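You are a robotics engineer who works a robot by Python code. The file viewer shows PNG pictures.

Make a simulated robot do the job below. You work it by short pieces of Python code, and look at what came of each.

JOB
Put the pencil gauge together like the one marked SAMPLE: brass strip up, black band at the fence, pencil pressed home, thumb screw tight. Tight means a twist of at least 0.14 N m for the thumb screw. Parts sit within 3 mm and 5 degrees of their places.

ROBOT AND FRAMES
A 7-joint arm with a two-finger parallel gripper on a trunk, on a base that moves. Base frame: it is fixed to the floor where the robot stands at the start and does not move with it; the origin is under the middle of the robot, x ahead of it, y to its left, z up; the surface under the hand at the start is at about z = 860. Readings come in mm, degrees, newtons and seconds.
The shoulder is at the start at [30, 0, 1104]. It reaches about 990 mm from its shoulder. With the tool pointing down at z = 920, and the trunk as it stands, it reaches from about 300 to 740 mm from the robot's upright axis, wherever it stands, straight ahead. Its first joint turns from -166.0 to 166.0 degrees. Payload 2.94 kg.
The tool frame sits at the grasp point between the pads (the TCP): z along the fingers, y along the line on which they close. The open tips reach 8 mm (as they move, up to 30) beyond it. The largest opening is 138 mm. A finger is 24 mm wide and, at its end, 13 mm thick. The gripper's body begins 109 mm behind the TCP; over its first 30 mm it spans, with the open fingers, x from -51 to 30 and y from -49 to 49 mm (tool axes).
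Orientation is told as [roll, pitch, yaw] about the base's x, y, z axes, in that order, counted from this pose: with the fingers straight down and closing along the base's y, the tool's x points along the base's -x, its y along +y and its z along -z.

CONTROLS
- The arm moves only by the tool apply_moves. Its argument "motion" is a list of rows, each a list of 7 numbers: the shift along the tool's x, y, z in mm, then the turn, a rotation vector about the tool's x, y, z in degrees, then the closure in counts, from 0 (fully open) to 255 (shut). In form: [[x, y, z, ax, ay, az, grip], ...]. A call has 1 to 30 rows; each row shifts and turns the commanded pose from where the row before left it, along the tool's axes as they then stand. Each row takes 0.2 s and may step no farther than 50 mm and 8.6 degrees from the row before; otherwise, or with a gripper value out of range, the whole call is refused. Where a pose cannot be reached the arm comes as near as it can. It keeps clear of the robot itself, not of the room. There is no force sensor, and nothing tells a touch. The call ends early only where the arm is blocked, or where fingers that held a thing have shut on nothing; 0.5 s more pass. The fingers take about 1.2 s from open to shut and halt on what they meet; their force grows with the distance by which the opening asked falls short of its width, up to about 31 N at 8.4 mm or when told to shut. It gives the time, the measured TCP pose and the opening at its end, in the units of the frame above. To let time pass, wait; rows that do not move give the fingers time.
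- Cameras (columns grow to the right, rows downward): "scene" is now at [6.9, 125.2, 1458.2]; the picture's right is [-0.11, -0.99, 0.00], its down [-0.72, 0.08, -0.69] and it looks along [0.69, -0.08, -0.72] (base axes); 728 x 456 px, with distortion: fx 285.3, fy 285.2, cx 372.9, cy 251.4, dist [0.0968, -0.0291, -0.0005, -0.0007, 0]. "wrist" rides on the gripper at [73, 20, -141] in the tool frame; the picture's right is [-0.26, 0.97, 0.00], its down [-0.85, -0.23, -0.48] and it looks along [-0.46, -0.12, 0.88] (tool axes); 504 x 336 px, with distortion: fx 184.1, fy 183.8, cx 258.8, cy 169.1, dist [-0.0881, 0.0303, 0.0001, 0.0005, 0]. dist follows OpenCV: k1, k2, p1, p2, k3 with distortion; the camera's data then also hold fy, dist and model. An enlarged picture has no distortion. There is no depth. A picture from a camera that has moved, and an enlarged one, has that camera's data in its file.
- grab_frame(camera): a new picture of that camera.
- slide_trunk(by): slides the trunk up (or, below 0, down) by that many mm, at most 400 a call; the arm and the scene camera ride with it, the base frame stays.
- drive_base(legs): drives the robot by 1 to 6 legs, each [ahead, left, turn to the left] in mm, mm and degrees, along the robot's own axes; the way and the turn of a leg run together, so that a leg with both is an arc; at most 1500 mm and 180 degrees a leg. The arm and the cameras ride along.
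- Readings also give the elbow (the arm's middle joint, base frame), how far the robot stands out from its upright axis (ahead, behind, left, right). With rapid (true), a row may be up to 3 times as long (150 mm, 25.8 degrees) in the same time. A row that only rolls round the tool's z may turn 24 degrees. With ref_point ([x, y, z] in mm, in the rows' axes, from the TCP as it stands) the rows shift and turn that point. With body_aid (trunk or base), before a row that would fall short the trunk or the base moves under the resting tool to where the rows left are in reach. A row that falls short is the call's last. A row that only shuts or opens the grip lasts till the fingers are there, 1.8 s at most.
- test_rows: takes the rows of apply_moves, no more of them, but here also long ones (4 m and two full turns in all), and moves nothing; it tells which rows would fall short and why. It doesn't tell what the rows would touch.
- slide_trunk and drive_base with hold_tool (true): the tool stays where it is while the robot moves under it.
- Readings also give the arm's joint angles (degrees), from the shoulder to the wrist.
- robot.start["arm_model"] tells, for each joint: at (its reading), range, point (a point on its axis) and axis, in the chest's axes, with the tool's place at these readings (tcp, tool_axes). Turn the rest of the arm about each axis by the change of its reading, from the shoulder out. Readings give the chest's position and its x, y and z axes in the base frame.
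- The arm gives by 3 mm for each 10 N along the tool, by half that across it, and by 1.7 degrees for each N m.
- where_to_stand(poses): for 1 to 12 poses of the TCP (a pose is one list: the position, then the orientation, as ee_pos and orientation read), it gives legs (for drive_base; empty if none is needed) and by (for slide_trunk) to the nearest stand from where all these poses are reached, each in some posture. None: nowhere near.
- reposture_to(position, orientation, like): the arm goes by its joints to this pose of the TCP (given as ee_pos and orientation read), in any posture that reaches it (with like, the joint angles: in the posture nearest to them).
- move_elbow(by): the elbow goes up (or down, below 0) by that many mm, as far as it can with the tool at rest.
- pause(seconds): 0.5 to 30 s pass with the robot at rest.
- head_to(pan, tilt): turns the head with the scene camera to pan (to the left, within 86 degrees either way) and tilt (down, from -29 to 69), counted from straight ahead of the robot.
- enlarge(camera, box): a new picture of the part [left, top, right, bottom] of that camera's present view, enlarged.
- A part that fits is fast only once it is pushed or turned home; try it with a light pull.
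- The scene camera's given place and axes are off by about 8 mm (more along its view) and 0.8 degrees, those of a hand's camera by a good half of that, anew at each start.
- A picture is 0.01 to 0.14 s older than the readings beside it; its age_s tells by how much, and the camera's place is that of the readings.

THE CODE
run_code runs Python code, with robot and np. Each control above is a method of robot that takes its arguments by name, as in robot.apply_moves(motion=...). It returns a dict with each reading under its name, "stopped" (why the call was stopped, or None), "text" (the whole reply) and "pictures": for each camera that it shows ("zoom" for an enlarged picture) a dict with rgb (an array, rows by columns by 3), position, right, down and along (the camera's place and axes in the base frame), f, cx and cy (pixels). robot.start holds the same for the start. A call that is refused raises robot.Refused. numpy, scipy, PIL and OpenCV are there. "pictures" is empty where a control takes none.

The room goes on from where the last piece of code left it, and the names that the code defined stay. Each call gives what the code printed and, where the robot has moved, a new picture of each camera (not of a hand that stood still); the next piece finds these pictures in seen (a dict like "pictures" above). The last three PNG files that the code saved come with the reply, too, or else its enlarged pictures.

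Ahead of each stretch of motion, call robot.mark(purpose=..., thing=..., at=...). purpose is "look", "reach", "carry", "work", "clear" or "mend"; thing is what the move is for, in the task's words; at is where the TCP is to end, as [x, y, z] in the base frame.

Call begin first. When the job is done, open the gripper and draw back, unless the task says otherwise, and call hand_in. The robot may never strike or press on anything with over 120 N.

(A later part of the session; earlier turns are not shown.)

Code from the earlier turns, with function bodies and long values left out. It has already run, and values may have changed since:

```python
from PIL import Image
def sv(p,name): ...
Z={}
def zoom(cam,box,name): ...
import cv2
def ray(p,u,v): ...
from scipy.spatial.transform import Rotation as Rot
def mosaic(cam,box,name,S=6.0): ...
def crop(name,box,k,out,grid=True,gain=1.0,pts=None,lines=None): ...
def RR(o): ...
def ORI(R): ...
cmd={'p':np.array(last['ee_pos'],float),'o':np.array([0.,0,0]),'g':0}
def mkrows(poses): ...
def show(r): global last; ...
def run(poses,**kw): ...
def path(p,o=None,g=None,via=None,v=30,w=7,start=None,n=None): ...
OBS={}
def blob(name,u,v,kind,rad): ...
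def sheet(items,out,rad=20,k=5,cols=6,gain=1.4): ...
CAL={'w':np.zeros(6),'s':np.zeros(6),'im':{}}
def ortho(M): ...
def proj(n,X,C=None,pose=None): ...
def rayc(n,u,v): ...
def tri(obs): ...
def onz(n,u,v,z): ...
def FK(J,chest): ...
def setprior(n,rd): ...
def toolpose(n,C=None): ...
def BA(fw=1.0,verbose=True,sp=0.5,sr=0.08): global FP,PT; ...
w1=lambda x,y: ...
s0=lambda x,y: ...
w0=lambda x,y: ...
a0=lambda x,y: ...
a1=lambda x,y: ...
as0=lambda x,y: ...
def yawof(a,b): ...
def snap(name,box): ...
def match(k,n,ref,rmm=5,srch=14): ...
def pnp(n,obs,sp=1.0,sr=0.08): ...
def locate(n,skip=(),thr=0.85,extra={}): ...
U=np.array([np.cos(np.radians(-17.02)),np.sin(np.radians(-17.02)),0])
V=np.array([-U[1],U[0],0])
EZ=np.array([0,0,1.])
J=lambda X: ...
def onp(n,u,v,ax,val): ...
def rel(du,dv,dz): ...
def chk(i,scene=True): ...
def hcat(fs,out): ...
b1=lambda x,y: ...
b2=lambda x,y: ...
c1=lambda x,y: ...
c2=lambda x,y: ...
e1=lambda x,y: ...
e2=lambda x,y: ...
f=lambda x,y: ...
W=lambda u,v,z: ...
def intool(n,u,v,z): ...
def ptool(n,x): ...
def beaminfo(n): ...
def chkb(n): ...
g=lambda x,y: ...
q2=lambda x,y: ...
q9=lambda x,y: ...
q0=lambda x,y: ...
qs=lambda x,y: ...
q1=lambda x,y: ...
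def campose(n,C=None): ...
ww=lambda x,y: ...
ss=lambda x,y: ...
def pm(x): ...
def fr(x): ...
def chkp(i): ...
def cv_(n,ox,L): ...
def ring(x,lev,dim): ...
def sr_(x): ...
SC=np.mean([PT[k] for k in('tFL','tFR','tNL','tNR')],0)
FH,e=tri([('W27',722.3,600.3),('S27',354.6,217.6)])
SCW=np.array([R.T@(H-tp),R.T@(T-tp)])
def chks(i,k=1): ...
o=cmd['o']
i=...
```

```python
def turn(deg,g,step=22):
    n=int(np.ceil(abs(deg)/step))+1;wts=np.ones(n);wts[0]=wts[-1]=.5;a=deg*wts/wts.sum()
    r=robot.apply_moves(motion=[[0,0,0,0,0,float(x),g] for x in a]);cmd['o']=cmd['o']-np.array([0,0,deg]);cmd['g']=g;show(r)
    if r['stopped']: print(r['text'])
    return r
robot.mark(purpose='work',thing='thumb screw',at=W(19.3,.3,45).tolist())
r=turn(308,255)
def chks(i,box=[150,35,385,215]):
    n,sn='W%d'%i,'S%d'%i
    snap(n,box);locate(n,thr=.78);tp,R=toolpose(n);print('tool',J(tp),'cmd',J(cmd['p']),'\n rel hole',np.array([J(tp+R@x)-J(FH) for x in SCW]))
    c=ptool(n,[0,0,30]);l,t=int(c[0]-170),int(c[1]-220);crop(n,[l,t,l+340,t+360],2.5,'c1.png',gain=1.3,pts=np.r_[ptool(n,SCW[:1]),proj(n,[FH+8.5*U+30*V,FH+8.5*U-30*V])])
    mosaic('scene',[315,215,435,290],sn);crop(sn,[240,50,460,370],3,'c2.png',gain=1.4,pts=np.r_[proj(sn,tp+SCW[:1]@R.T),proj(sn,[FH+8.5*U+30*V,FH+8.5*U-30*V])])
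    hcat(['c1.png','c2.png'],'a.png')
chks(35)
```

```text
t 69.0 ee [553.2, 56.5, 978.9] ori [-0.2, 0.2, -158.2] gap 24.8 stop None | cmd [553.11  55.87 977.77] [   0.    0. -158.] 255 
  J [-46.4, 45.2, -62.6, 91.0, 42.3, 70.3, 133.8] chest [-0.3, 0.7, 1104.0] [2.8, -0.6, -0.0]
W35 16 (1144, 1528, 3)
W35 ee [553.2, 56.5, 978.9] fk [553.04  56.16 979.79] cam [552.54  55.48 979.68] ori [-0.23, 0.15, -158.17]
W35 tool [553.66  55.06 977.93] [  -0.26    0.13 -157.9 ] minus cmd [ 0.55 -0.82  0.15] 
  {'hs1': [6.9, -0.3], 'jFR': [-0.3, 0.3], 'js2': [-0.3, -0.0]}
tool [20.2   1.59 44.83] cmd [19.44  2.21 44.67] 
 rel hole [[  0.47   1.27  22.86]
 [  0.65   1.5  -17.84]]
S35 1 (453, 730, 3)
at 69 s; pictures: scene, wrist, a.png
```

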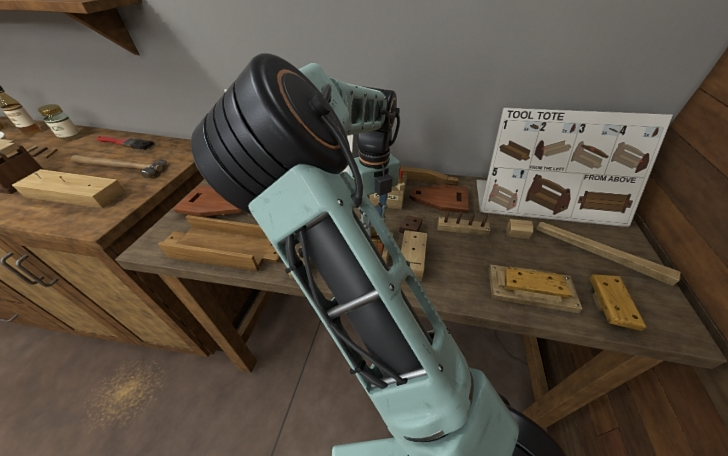

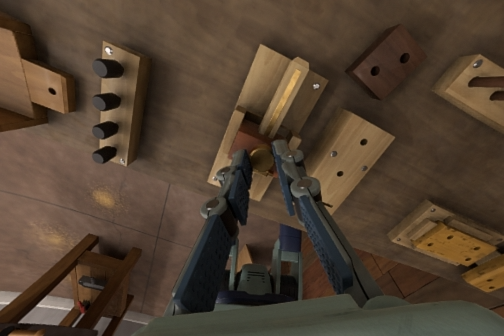

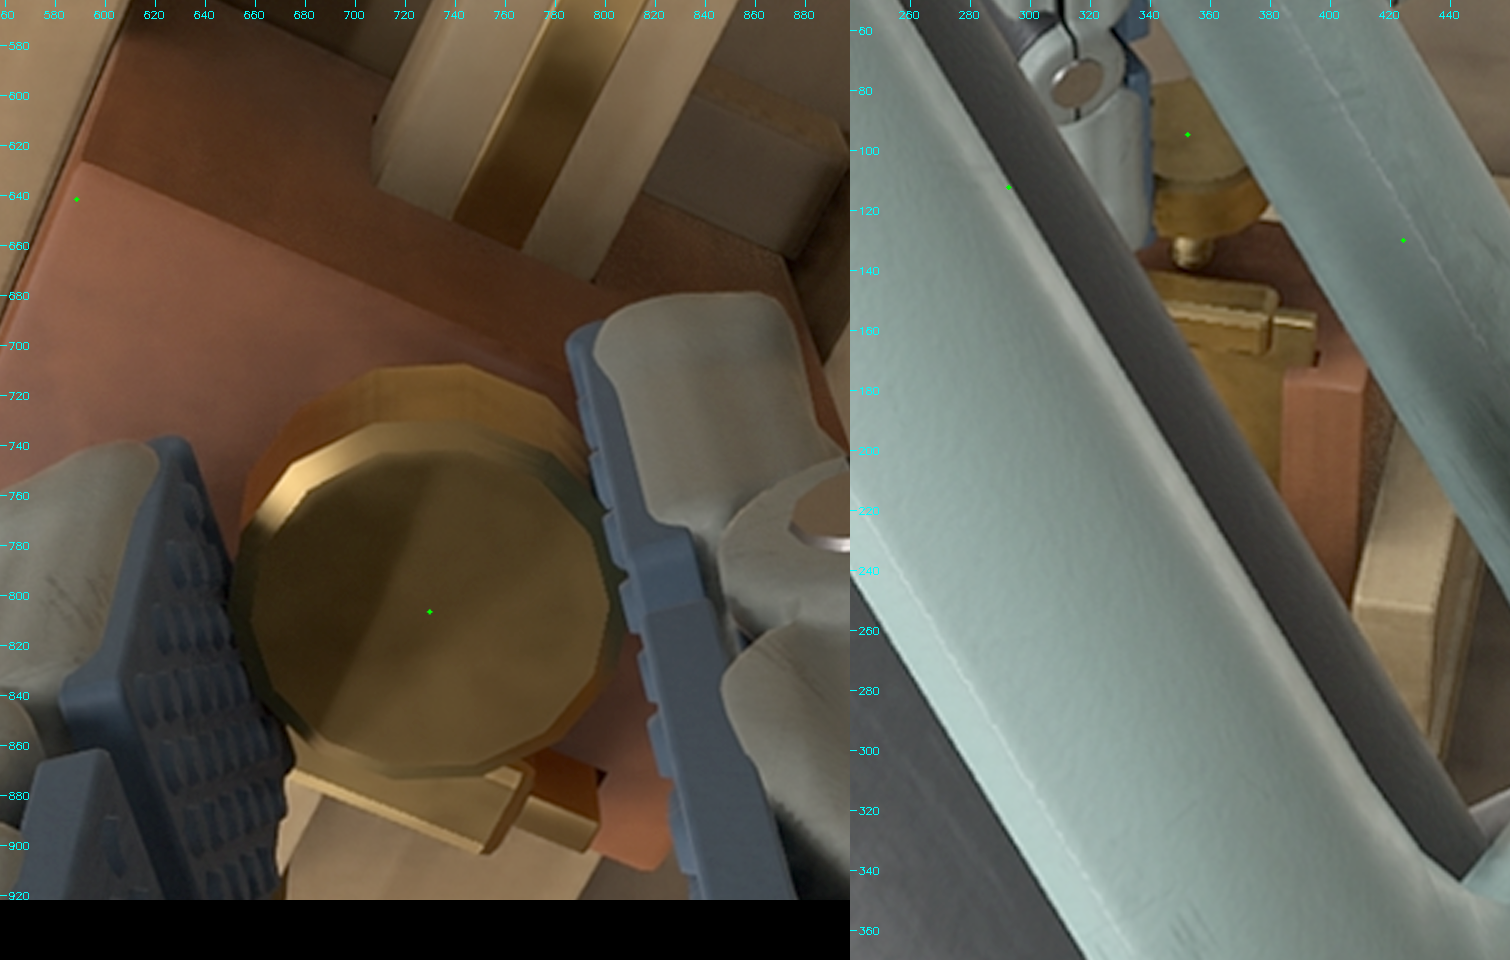

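```python
snap('W35',[85,30,420,200])
CAL['im'].pop('W35');locate('W35',thr=.7)
ks_=['js2','jFR','hs1','hs2','d1','d2','ks','hFL','hFR']
sheet([(k,'W35',*proj('W35',PT[k])) for k in ks_],'a.png',rad=35,k=3,cols=5)
tp,R=toolpose('W35');print(J(tp),[J(tp+R@x)-J(FH) for x in SCW])
im=Z['W35']['rgb'];crop('W35',[700,100,1800,1100],1,'b.png',gain=1.3)
print([l for l in r['text'].split('\n') if 'allow' in l or 'elbow' in l])
```

```text
W35 20 (1095, 2162, 3)
W35 ee [553.2, 56.5, 978.9] fk [553.04  56.16 979.79] cam [552.54  55.48 979.68] ori [-0.23, 0.15, -158.17]
W35 tool [553.49  55.04 978.36] [  -0.25    0.14 -157.78] minus cmd [ 0.38 -0.84  0.59] 
  {'jFR': [-0.2, 0.3], 'js2': [-0.1, -0.3], 'slotFL': [0.7, -0.0]}
[20.05  1.52 45.26] [array([ 0.32,  1.19, 23.29]), array([  0.51,   1.43, -17.41])]
['elbow: [235.2, 171.5, 1346.8]', "joints allow a turn about the tool's z of: [50.0, -360.0]"]
at 69 s; pictures: a.png, b.png
```

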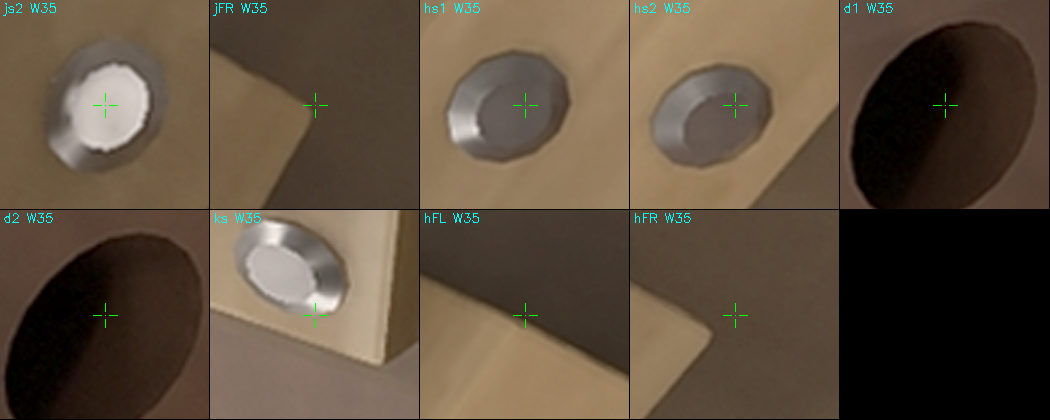

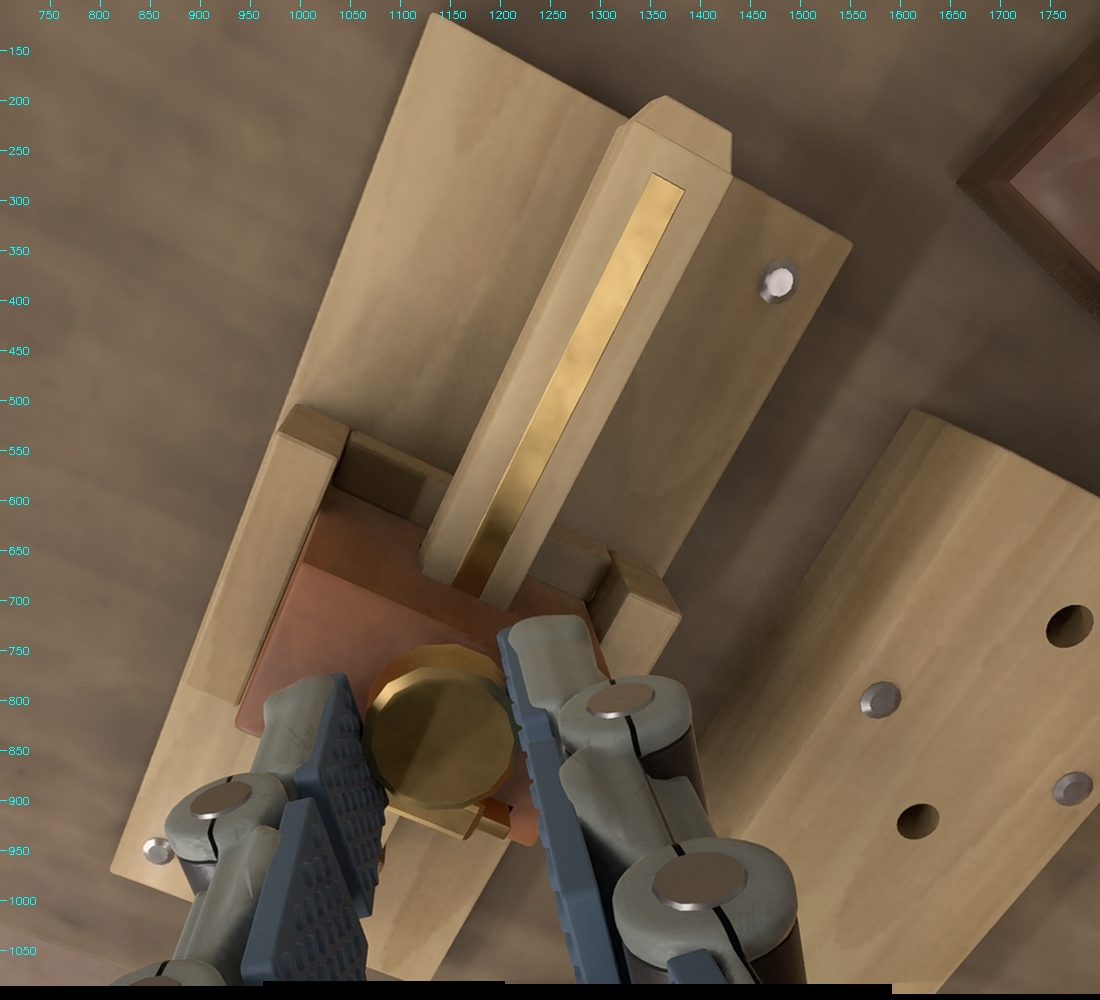

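```python
ob={k:proj('W35',PT[k])+d for k,d in {'js2':(0,0),'jFR':(-.3,3.7),'hs1':(-5.7,.3),'hs2':(-7.7,3.7),'d1':(-.7,5.3),'d2':(-.3,7.3),'ks':(-8,-16),'hFR':(-7,6)}.items()};ob['js1']=np.array([857,951.])
print(pnp('W35',ob,sp=1.5,sr=.3))
for k in [k for k in OBS if k[1]=='W35']: OBS.pop(k)
for k,uv in ob.items(): OBS[k,'W35']=tuple(uv)
tp,R=toolpose('W35');print(J(tp),ORI(R),[J(tp+R@x)-J(FH) for x in SCW])
a=onz('W35',1352.5,272,SC[2]-21.2);b=onz('W35',1385.5,290,SC[2]-21.2);print('strip end',J(a),J(b),'band at',J((a+b)/2)[0]-109.35)
print('fence back edge',J(onz('W35',1002,661,SC[2]-.3)),'mortise top edge',J(onz('W35',1150,685,SC[2]-20.9)),J(onz('W35',1179,698,SC[2]-20.9)))
```

```text
{'js2': array([-0.34, -0.25]), 'jFR': array([ 0.24, -2.85]), 'hs1': array([-0.39,  0.46]), 'hs2': array([-0.21, -0.36]), 'd1': array([ 0.17, -0.21]), 'd2': array([-0.25,  0.86]), 'ks': array([-0.07, -0.06]), 'hFR': array([0.38, 0.16]), 'js1': array([1.36, 0.54])}
[19.68  0.18 45.78] [  -0.41    0.18 -157.01] [array([-0.07, -0.09, 23.81]), array([  0.06,   0.25, -16.89])]
strip end [102.55   2.44 -21.2 ] [102.53  -3.49 -21.2 ] band at -6.807964251009707
fence back edge [29.03 29.8  -0.3 ] mortise top edge [ 29.45   3.1  -20.9 ] [ 29.43  -2.83 -20.9 ]
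at 69 s; pictures: none, as the robot has not moved
```

```python
def rollrows(deg,g,step=23):
    n=int(np.ceil(abs(deg)/step))+1;wts=np.ones(n);wts[0]=wts[-1]=.5
    return [[0,0,0,0,0,float(x),g] for x in deg*wts/wts.sum()]
def doraw(rows):
    r=robot.apply_moves(motion=rows);p,R=cmd['p'].copy(),RR(cmd['o'])
    for w in rows: p=p+R@np.array(w[:3],float);R=R@Rot.from_rotvec(np.radians(w[3:6])).as_matrix()
    cmd.update(p=p,o=cmd['o']-np.array([0,0,sum(w[5] for w in rows)]),g=rows[-1][6]);show(r)
    if r['stopped']: print(r['text'])
    return r
rows=[[0,0,0,0,0,0,186]]+rollrows(-334,186)
tx=robot.test_rows(motion=rows)['text'];print(tx);assert 'every row' in tx
robot.mark(purpose='work',thing='thumb screw',at=W(19.3,.3,45).tolist())
r=doraw(rows);chks(36)
```

```text
every row is in reach
t 73.1 ee [553.1, 55.0, 977.0] ori [0.1, 0.1, 176.2] gap 37.4 stop None | cmd [553.11  55.87 977.77] [  0.   0. 176.] 186 
  J [0.2, 29.9, 8.5, 91.0, -5.0, 59.4, -166.5] chest [-0.3, 0.7, 1103.5] [2.8, -0.6, -0.0]
W36 16 (1144, 1528, 3)
W36 ee [553.1, 55.0, 977.0] fk [553.51  55.38 978.21] cam [552.38  52.81 977.77] ori [0.08, 0.08, 176.19]
W36 tool [553.4   54.39 977.19] [  0.05   0.1  176.19] minus cmd [ 0.29 -1.48 -0.58] 
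  {'hs1': [0.3, 0.4], 'hs2': [-0.5, -0.2], 'js2': [0.2, -0.2], 'slotFL': [-0.1, 0.1], 'slotFR': [-0.0, -0.3], 'slotNL': [-0.4, 1.1], 'slotNR': [0.4, -0.4]}
tool [20.15  0.88 44.09] cmd [19.44  2.21 44.67] 
 rel hole [[  0.41   0.64  22.12]
 [  0.71   0.56 -18.58]]
S36 1 (453, 730, 3)
at 73 s; pictures: scene, wrist, a.png
```

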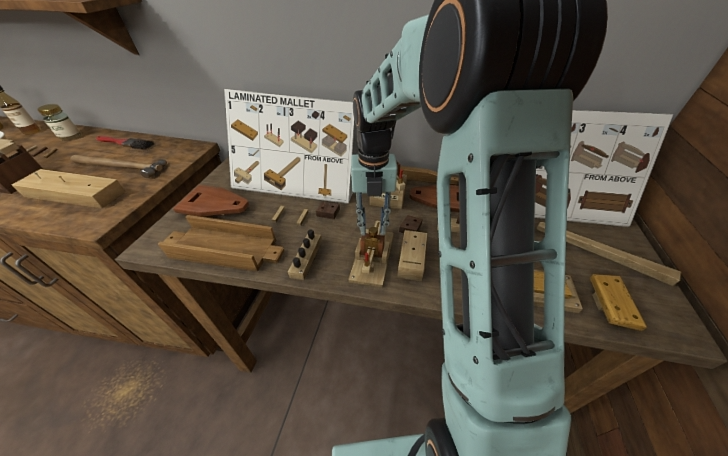

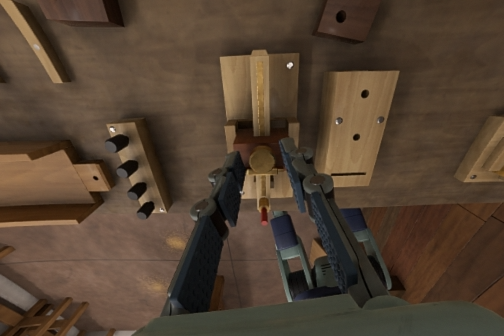

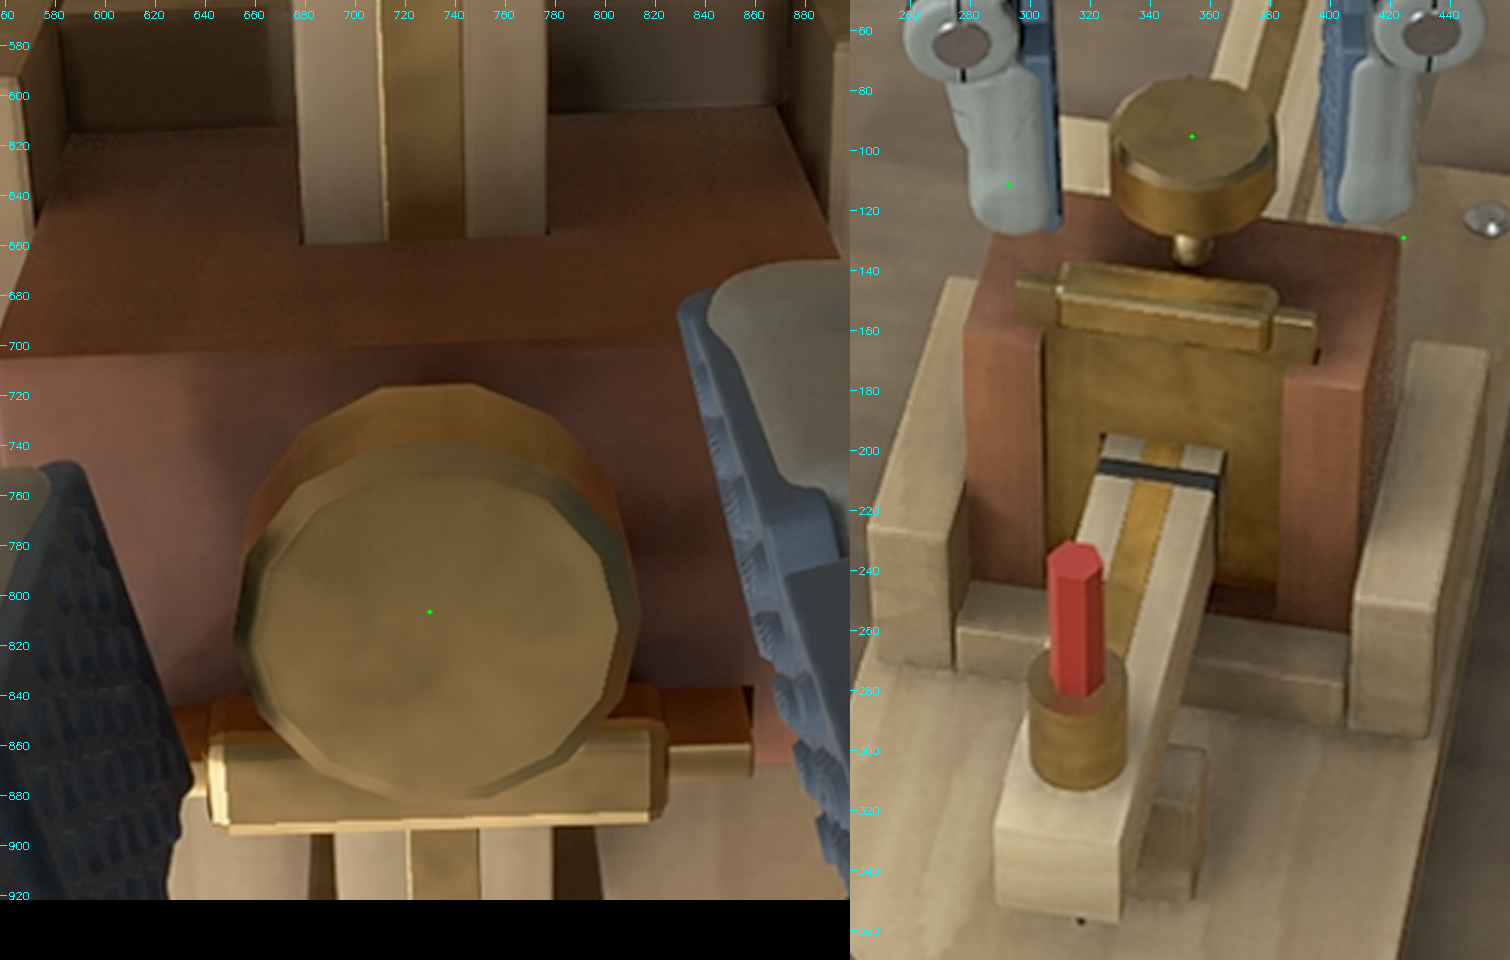

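```python
def head(i,wxy,sxy):
    n='W%d'%i;c=ptool(n,[0,0,30]);l,t=int(c[0]-170),int(c[1]-220)
    X,e=tri([(n,l+wxy[0]/2.5,t+wxy[1]/2.5),('S%d'%i,240+(sxy[0]-850)/3,50+sxy[1]/3)]);tp,R=toolpose(n);print('head',J(X),'above fence',(X-FH)[2],e,'in tool',R.T@(X-tp))
head(36,(437,625),(1192,131))
rows=[[0,0,0,0,0,0,255],[0,0,1.5,0,0,6,255]]+rollrows(328,255)
r=doraw(rows);chks(37,[85,30,420,200])
```

```text
head [19.37  0.53 23.19] above fence 23.441619616516505 [0.17 0.17] in tool [-0.87  0.14 20.9 ]
t 77.7 ee [554.0, 55.9, 977.7] ori [-0.1, 0.1, -158.3] gap 24.7 stop None | cmd [553.11  55.87 976.27] [   0.    0. -158.] 255 
  J [-46.6, 46.0, -63.2, 91.0, 43.1, 70.5, 133.4] chest [-0.2, 0.7, 1103.7] [2.8, -0.6, -0.0]
W37 20 (1095, 2162, 3)
W37 ee [554.0, 55.9, 977.7] fk [553.45  55.88 976.47] cam [552.66  54.45 976.64] ori [-0.19, 0.02, -158.24]
W37 tool [553.24  54.12 976.18] [  -0.25    0.   -157.91] minus cmd [ 0.14 -1.75 -0.1 ] 
  {'d1': [0.3, -0.6], 'd2': [-0.4, 1.1], 'hFR': [0.4, -0.0], 'hs1': [-0.3, 0.5], 'hs2': [-0.2, -0.6], 'js1': [1.2, 0.5], 'js2': [-0.2, -0.5], 'ks': [-0.1, -0.0]}
tool [20.08  0.58 43.08] cmd [19.44  2.21 43.17] 
 rel hole [[  0.32   0.21  21.11]
 [  0.43   0.39 -19.59]]
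S37 1 (453, 730, 3)
at 78 s; pictures: scene, wrist, a.png
```

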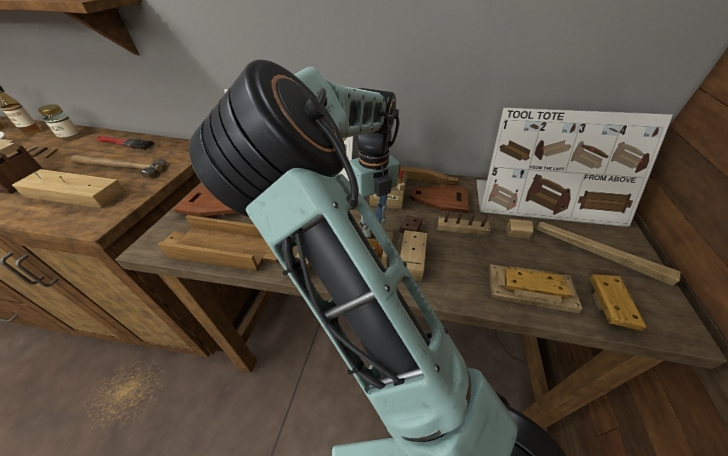

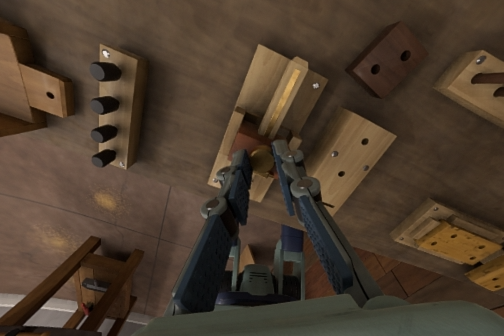

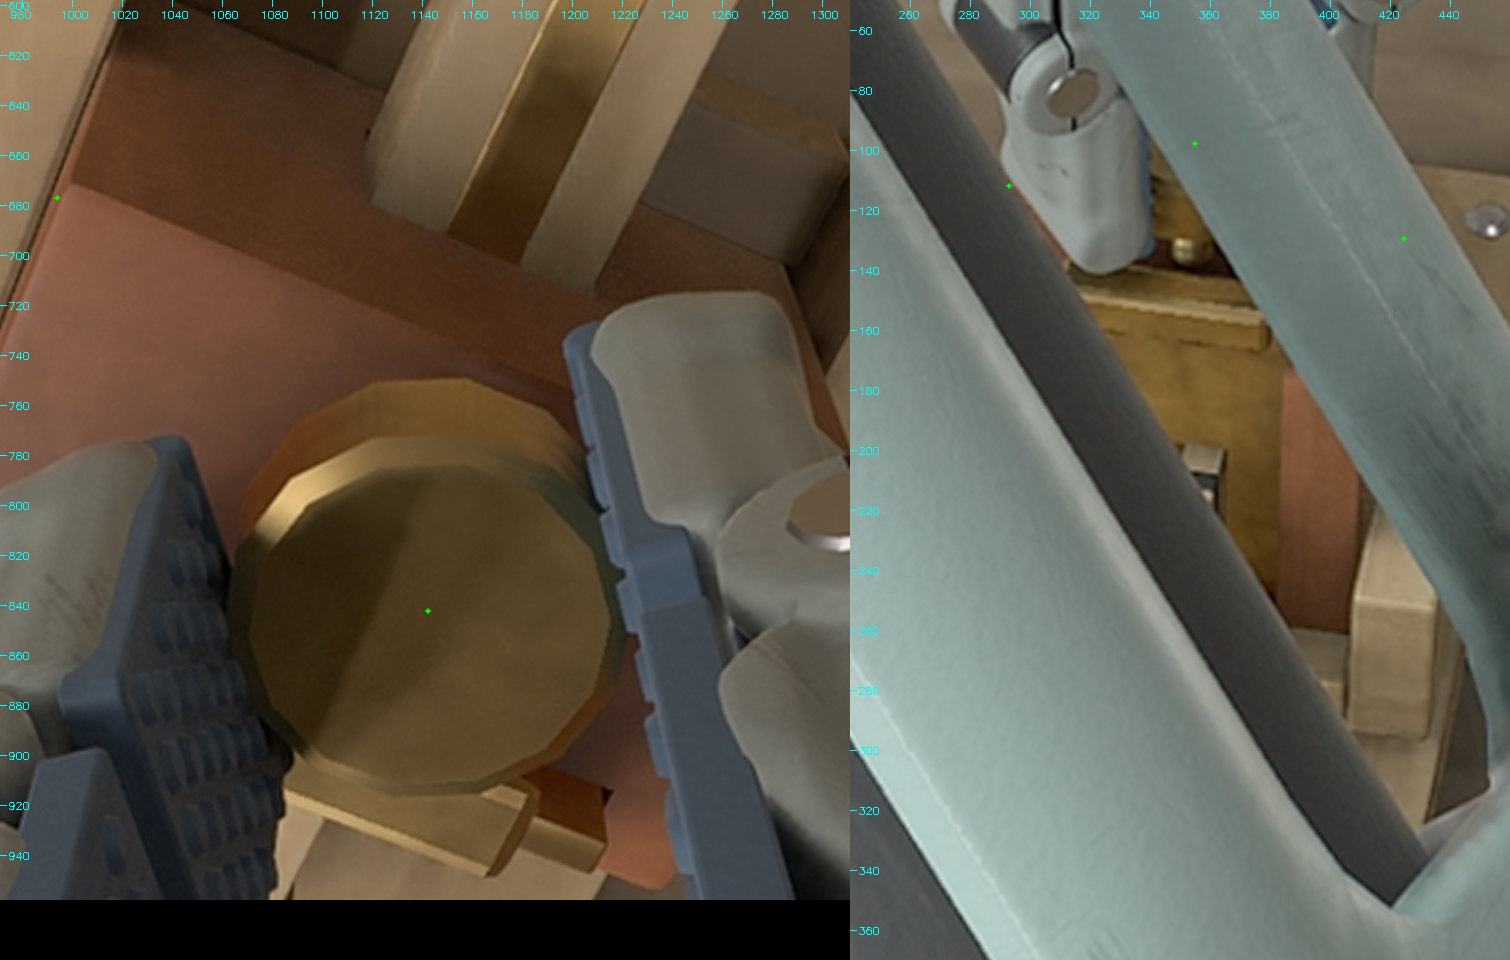

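```python
r=doraw([[0,0,0,0,0,0,186],[0,0,-.6,0,0,-6,186]]+rollrows(-328,186));chks(38)
```

```text
t 82.0 ee [553.0, 55.4, 977.3] ori [0.0, -0.1, 176.4] gap 37.6 stop None | cmd [553.11  55.87 976.87] [  0.   0. 176.] 186 
  J [0.2, 30.0, 8.5, 91.1, -4.9, 59.4, -166.7] chest [0.0, 0.7, 1103.8] [2.8, -0.6, -0.0]
W38 16 (1144, 1528, 3)
W38 ee [553.0, 55.4, 977.3] fk [552.79  55.73 977.04] cam [551.26  54.72 977.12] ori [0.01, -0.09, 176.41]
W38 tool [552.75  53.86 976.88] [  0.02  -0.07 176.1 ] minus cmd [-0.36 -2.02  0.  ] 
  {'hs1': [0.3, 0.1], 'hs2': [-0.6, 0.1], 'js2': [0.5, -0.3], 'slotFL': [-0.3, 0.0], 'slotFR': [-0.1, -0.2], 'slotNL': [-0.4, 0.9], 'slotNR': [0.5, -0.2]}
tool [19.69  0.18 43.78] cmd [19.44  2.21 43.77] 
 rel hole [[ -0.12  -0.06  21.81]
 [  0.06  -0.15 -18.89]]
S38 1 (453, 730, 3)
at 82 s; pictures: scene, wrist, a.png
```

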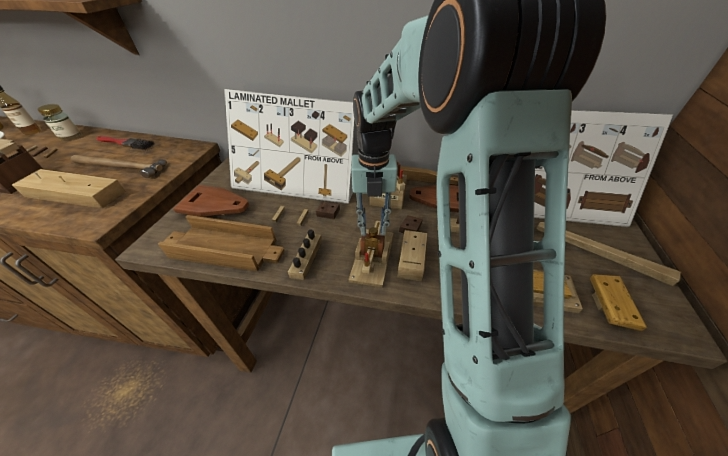

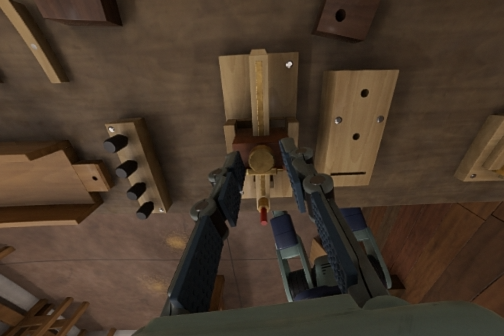

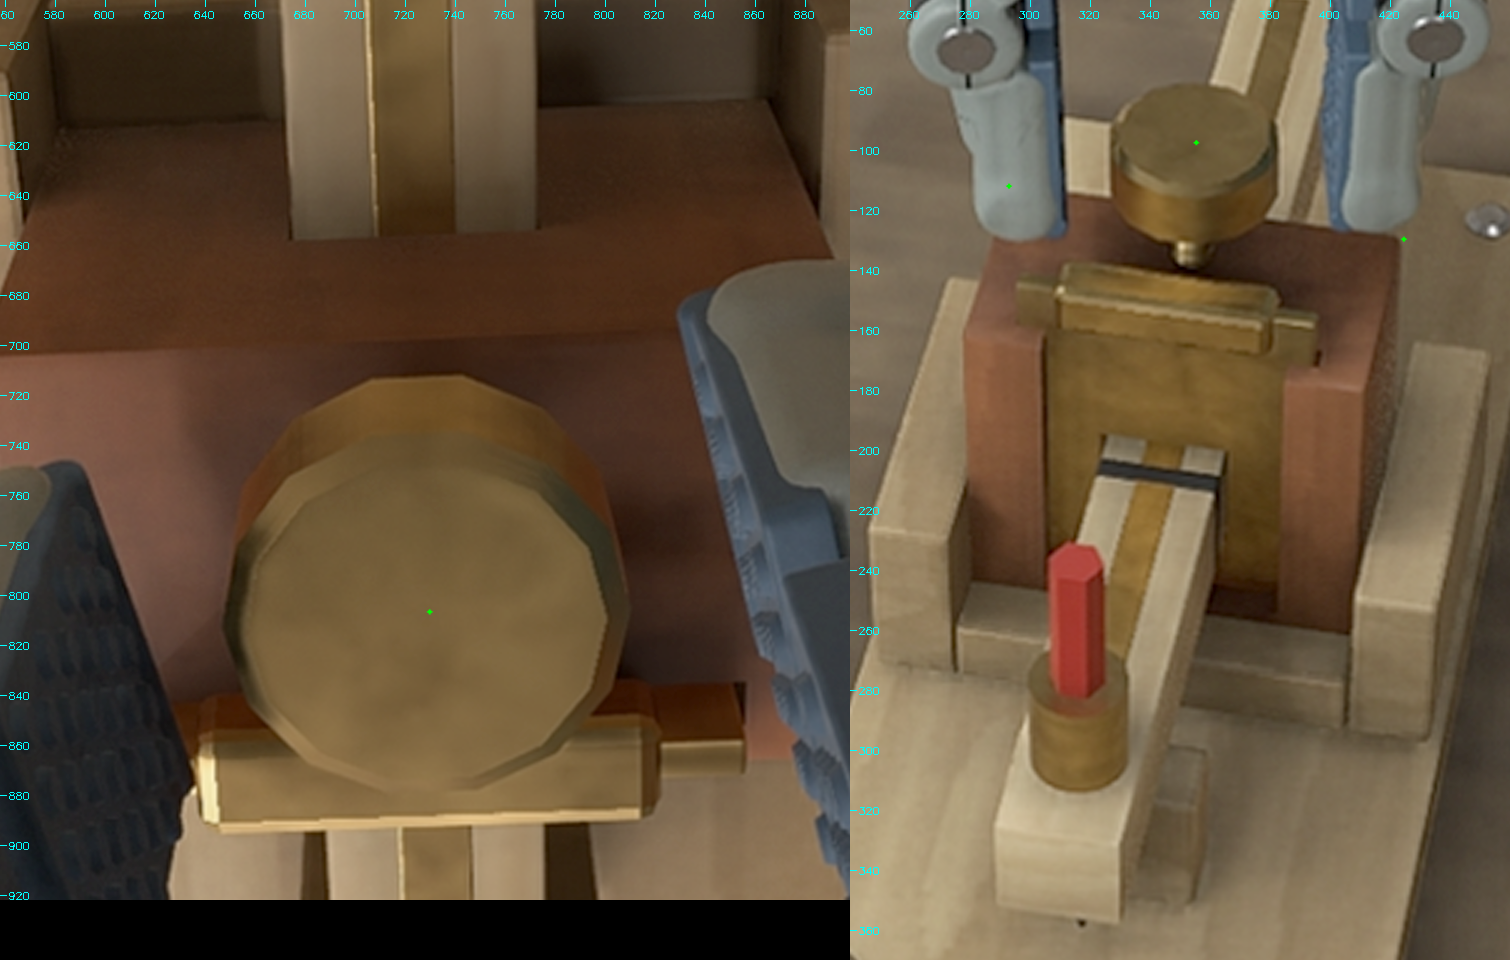

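```python
head(38,(426,616),(1194,139))
r=doraw([[0,0,0,0,0,0,255],[0,0,1.3,0,0,6,255]]+rollrows(204,255));chks(39,[85,30,420,260])
```

```text
head [19.15  0.36 22.14] above fence 22.398135891050515 [0.04 0.04] in tool [-0.46 -0.3  21.63]
t 85.2 ee [552.6, 54.9, 976.8] ori [-0.1, 0.4, -33.9] gap 24.5 stop None | cmd [553.11  55.87 975.57] [  0.   0. -34.] 255 
  J [-31.3, 34.3, -35.9, 90.9, 22.0, 62.3, 23.7] chest [-0.2, 0.7, 1102.9] [2.8, -0.6, -0.0]
W39 25 (1476, 2162, 3)
W39 ee [552.6, 54.9, 976.8] fk [552.79  55.79 976.36] cam [553.23  53.89 976.84] ori [-0.11, 0.31, -34.01]
W39 tool [552.93  54.13 976.47] [ -0.07   0.29 -33.17] minus cmd [-0.18 -1.74  0.9 ] 
  {'d1': [0.0, 0.6], 'd2': [0.6, 0.2], 'hs1': [1.2, -0.7], 'hs2': [-0.6, -0.7], 'jFR': [0.1, -0.7], 'js1': [-0.7, -0.1], 'js2': [-0.1, -0.8], 'slotFR': [0.6, 0.2], 'slotNL': [0.6, 0.3], 'slotNR': [-1.4, 0.3], 'ss1': [-0.3, 1.1]}
tool [19.77  0.49 43.37] cmd [19.44  2.21 42.47] 
 rel hole [[  0.83   0.13  21.4 ]
 [  0.47   0.3  -19.3 ]]
S39 1 (453, 730, 3)
at 85 s; pictures: scene, wrist, a.png
```

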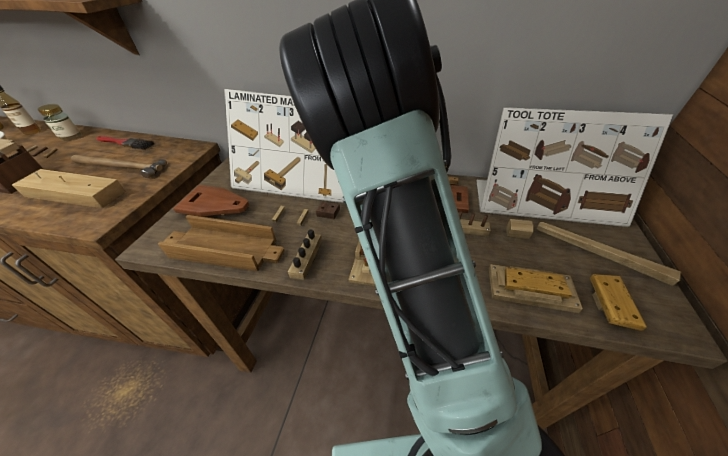

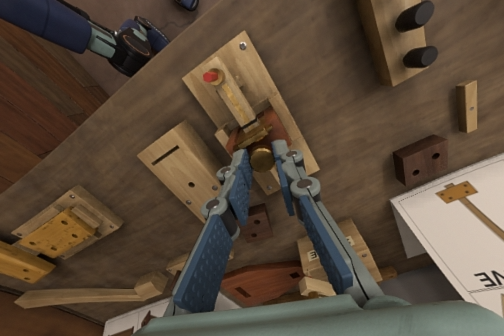

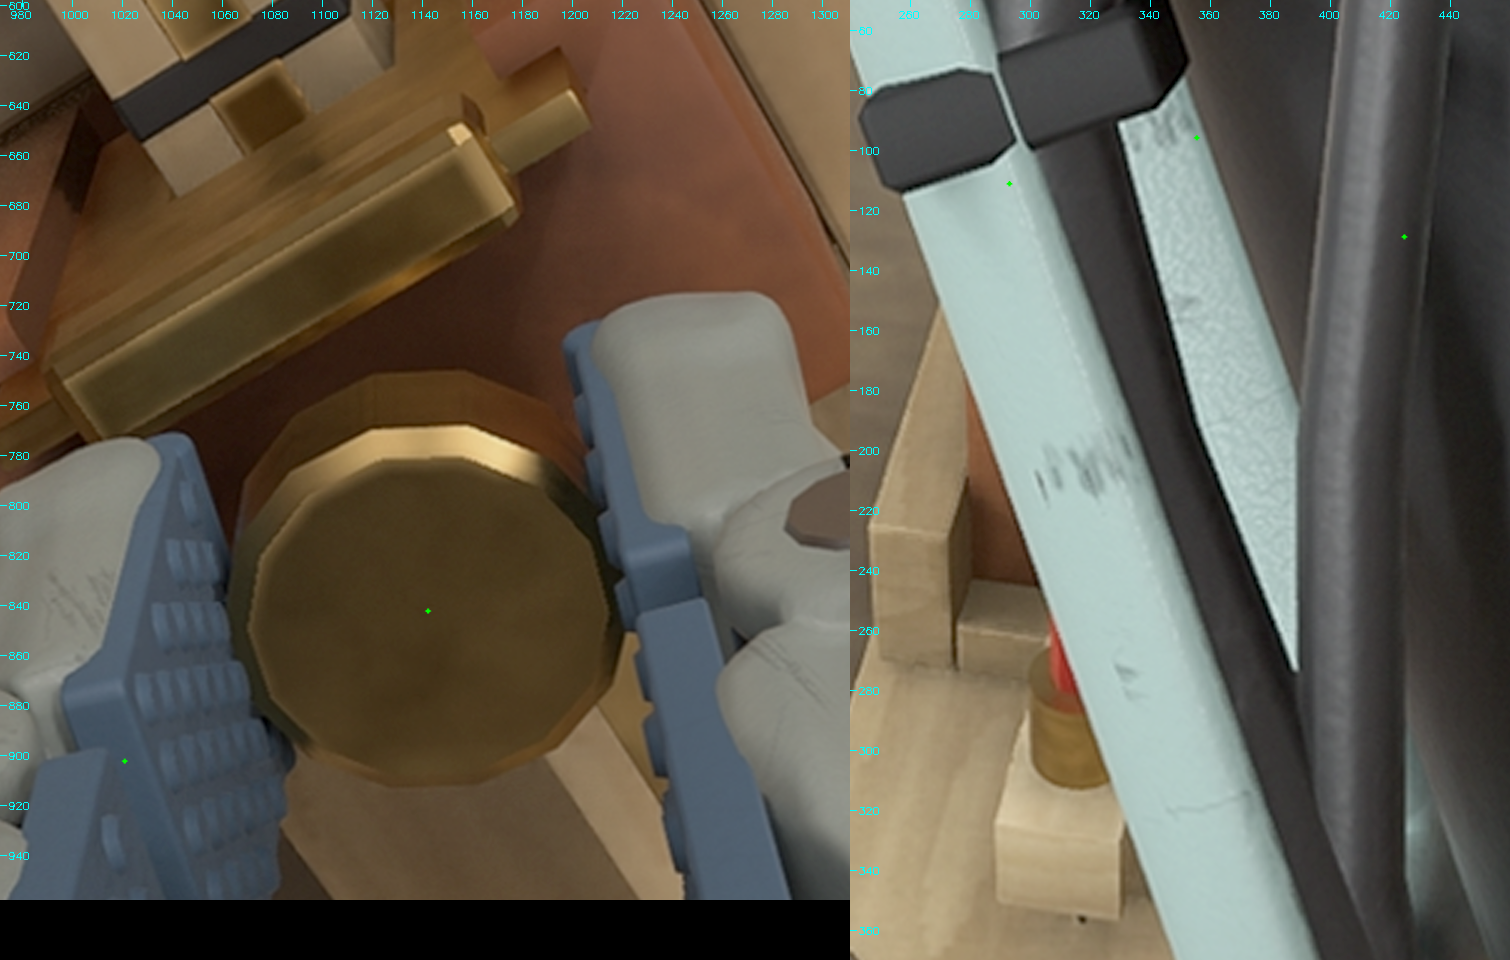

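```python
def headview(n,out,k=12,half=17):
    g_=np.arange(-half*k,half*k)/k;Y,X=np.meshgrid(g_,-g_);P_=np.stack([X,Y,np.full_like(X,21.6)],-1)
    uv=ptool(n,P_.reshape(-1,3)).reshape(*X.shape,2).astype(np.float32);im=cv2.remap(Z[n]['rgb'],uv[...,0],uv[...,1],cv2.INTER_CUBIC)
    im=np.ascontiguousarray(np.clip(255*(im/255.)**(1/1.4),0,255).astype(np.uint8))
    for a in np.radians(np.arange(14)*360/14): cv2.circle(im,(int(half*k+11*k*np.sin(a)),int(half*k+.45*k-11*k*np.cos(a))),2,(0,255,0),-1)
    cv2.putText(im,n,(3,14),0,.5,(0,255,255),1);Image.fromarray(im).save(out)
r=doraw(rollrows(60,255));chks(40,[85,30,420,260])
for j,n in enumerate(['W37','W39','W40']): headview(n,f'h{j}.png')
hcat(['h0.png','h1.png','h2.png'],'b.png')
```

```text
t 86.4 ee [552.7, 55.3, 976.6] ori [0.0, 0.1, -94.1] gap 24.5 stop None | cmd [553.11  55.87 975.57] [  0.   0. -94.] 255 
  J [-39.7, 38.8, -49.3, 91.1, 31.7, 65.1, 76.9] chest [-0.5, 0.7, 1102.9] [2.8, -0.6, -0.0]
W40 25 (1476, 2162, 3)
W40 ee [552.7, 55.3, 976.6] fk [552.51  56.7  975.61] cam [552.97  53.78 975.79] ori [-0.08, 0.11, -94.08]
W40 tool [552.67  54.45 975.99] [ -0.06   0.03 -93.99] minus cmd [-0.44 -1.42  0.41] 
  {'d1': [1.2, 0.3], 'd2': [-0.6, -0.3], 'hs2': [0.3, -0.5], 'jFR': [-0.2, 0.2], 'js2': [-0.7, -0.0], 'ps': [0.6, 0.3]}
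tool [19.43  0.73 42.89] cmd [19.44  2.21 42.47] 
 rel hole [[  0.18   0.06  20.92]
 [  0.2    0.29 -19.78]]
S40 1 (453, 730, 3)
at 86 s; pictures: scene, wrist, a.png, b.png
```

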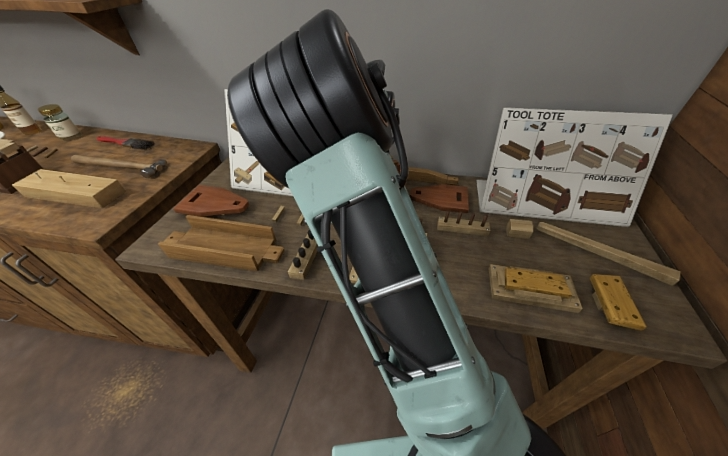

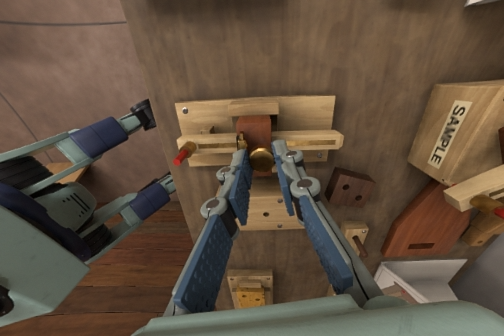

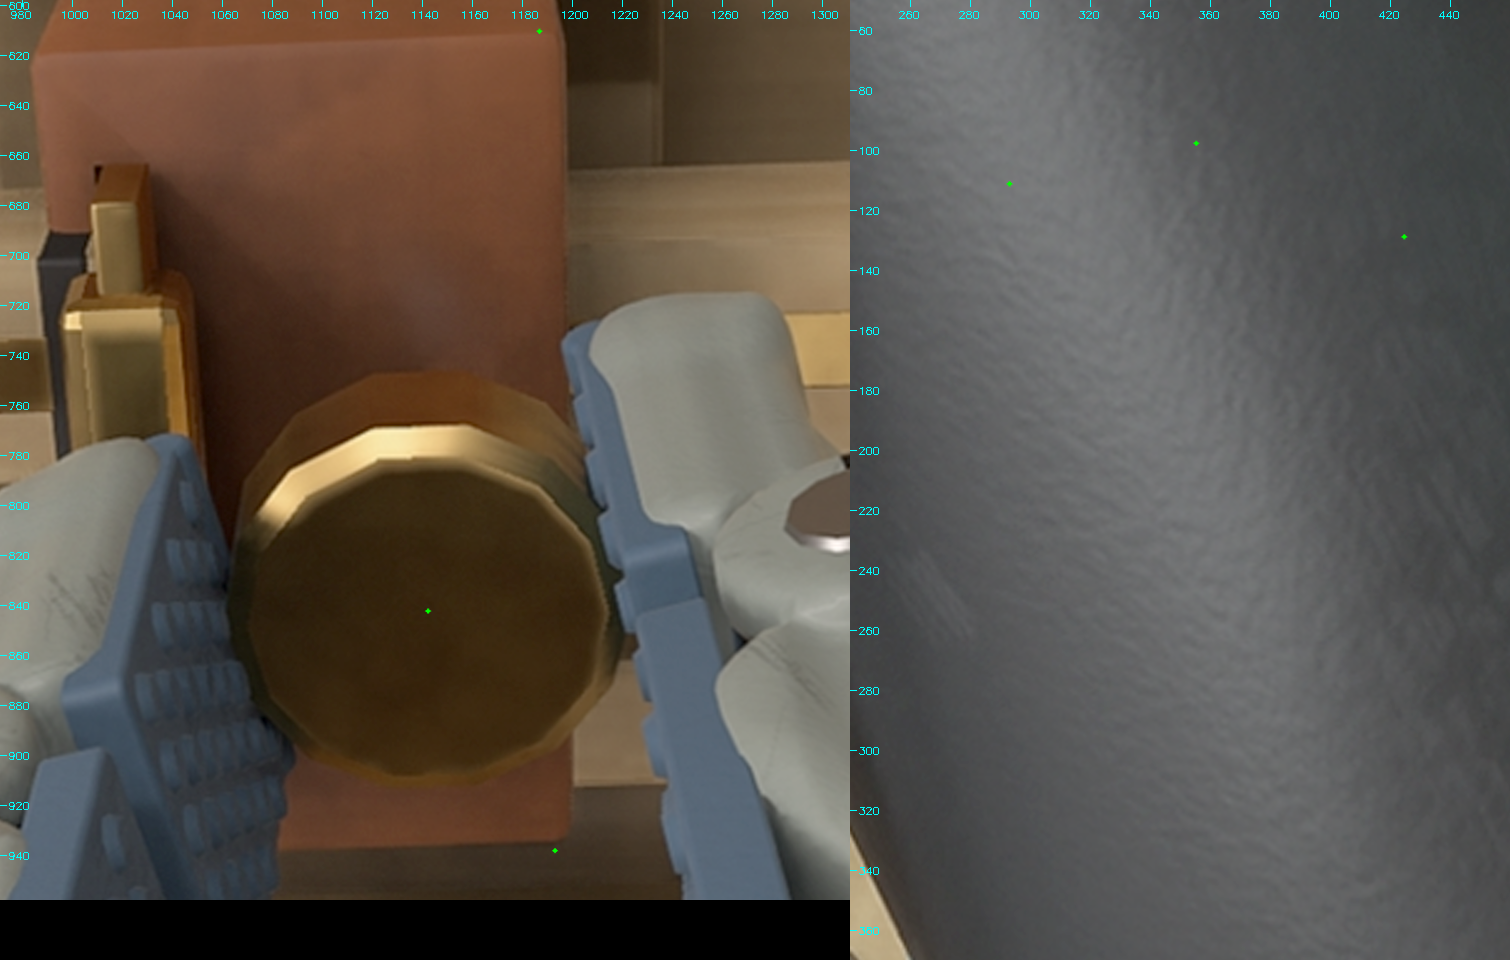

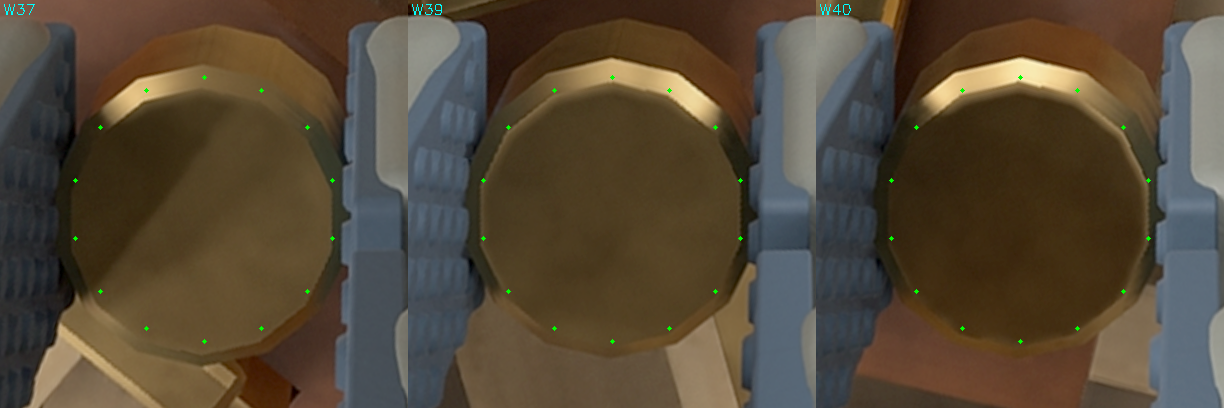

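```python
def topview(n,out,z=-21.2,k=6):
    Ug,Vg=np.meshgrid(np.arange(-85*k,120*k)/k,np.arange(25*k,-25*k,-1)/k);P_=SC+Ug[...,None]*U+Vg[...,None]*V+z*EZ
    uv=proj(n,P_).astype(np.float32);im=cv2.remap(Z[n]['rgb'],uv[...,0],uv[...,1],cv2.INTER_CUBIC)
    im=np.ascontiguousarray(np.clip(255*(im/255.)**(1/1.3),0,255).astype(np.uint8))
    for u in(-76.9,-6.8,60,102.5):
        for v in(-3,3): cv2.circle(im,(int((u+85)*k),int((25-v)*k)),2,(0,255,0),-1)
    cv2.putText(im,n,(3,14),0,.5,(0,255,255),1);return im
def cmpv(ns):
    for j,n in enumerate(ns): headview(n,f'h{j}.png')
    hcat([f'h{j}.png' for j in range(len(ns))],'b.png');Image.fromarray(np.vstack([topview(n,None) for n in ns])).save('c.png')
def chkw(i):
    n='W%d'%i;snap(n,[85,30,420,260]);locate(n,thr=.78);tp,R=toolpose(n);print('tool',J(tp),'cmd',J(cmd['p']),'yaw lag',(ORI(R)[2]-cmd['o'][2]+180)%360-180)
r=doraw(rollrows(60,255));chkw(41);cmpv(['W39','W40','W41'])
print([l for l in r['text'].split('\n') if 'allow' in l])
```

```text
t 87.6 ee [553.0, 55.0, 976.5] ori [0.1, 0.1, -154.2] gap 24.5 stop None | cmd [553.11  55.87 975.57] [   0.    0. -154.] 255 
  J [-46.5, 45.2, -62.3, 91.4, 42.1, 69.5, 130.0] chest [0.5, 0.8, 1103.6] [2.8, -0.6, -0.0]
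W41 25 (1476, 2162, 3)
W41 ee [553.0, 55.0, 976.5] fk [553.8   55.9  976.33] cam [552.86  53.9  975.6 ] ori [0.1, 0.13, -154.23]
W41 tool [552.97  54.36 975.63] [  -0.02    0.   -153.3 ] minus cmd [-0.14 -1.51  0.06] 
  {'d1': [-0.1, -0.3], 'd2': [-0.7, 0.6], 'hFR': [0.6, 0.1], 'hs1': [0.3, 0.9], 'hs2': [0.1, -0.6], 'jFR': [0.3, -2.0], 'js2': [-0.6, 0.3]}
tool [19.75  0.73 42.53] cmd [19.44  2.21 42.47] yaw lag 0.7039159513382174
["joints allow a turn about the tool's z of: [50.0, -360.0]"]
at 88 s; pictures: scene, wrist, b.png, c.png
```

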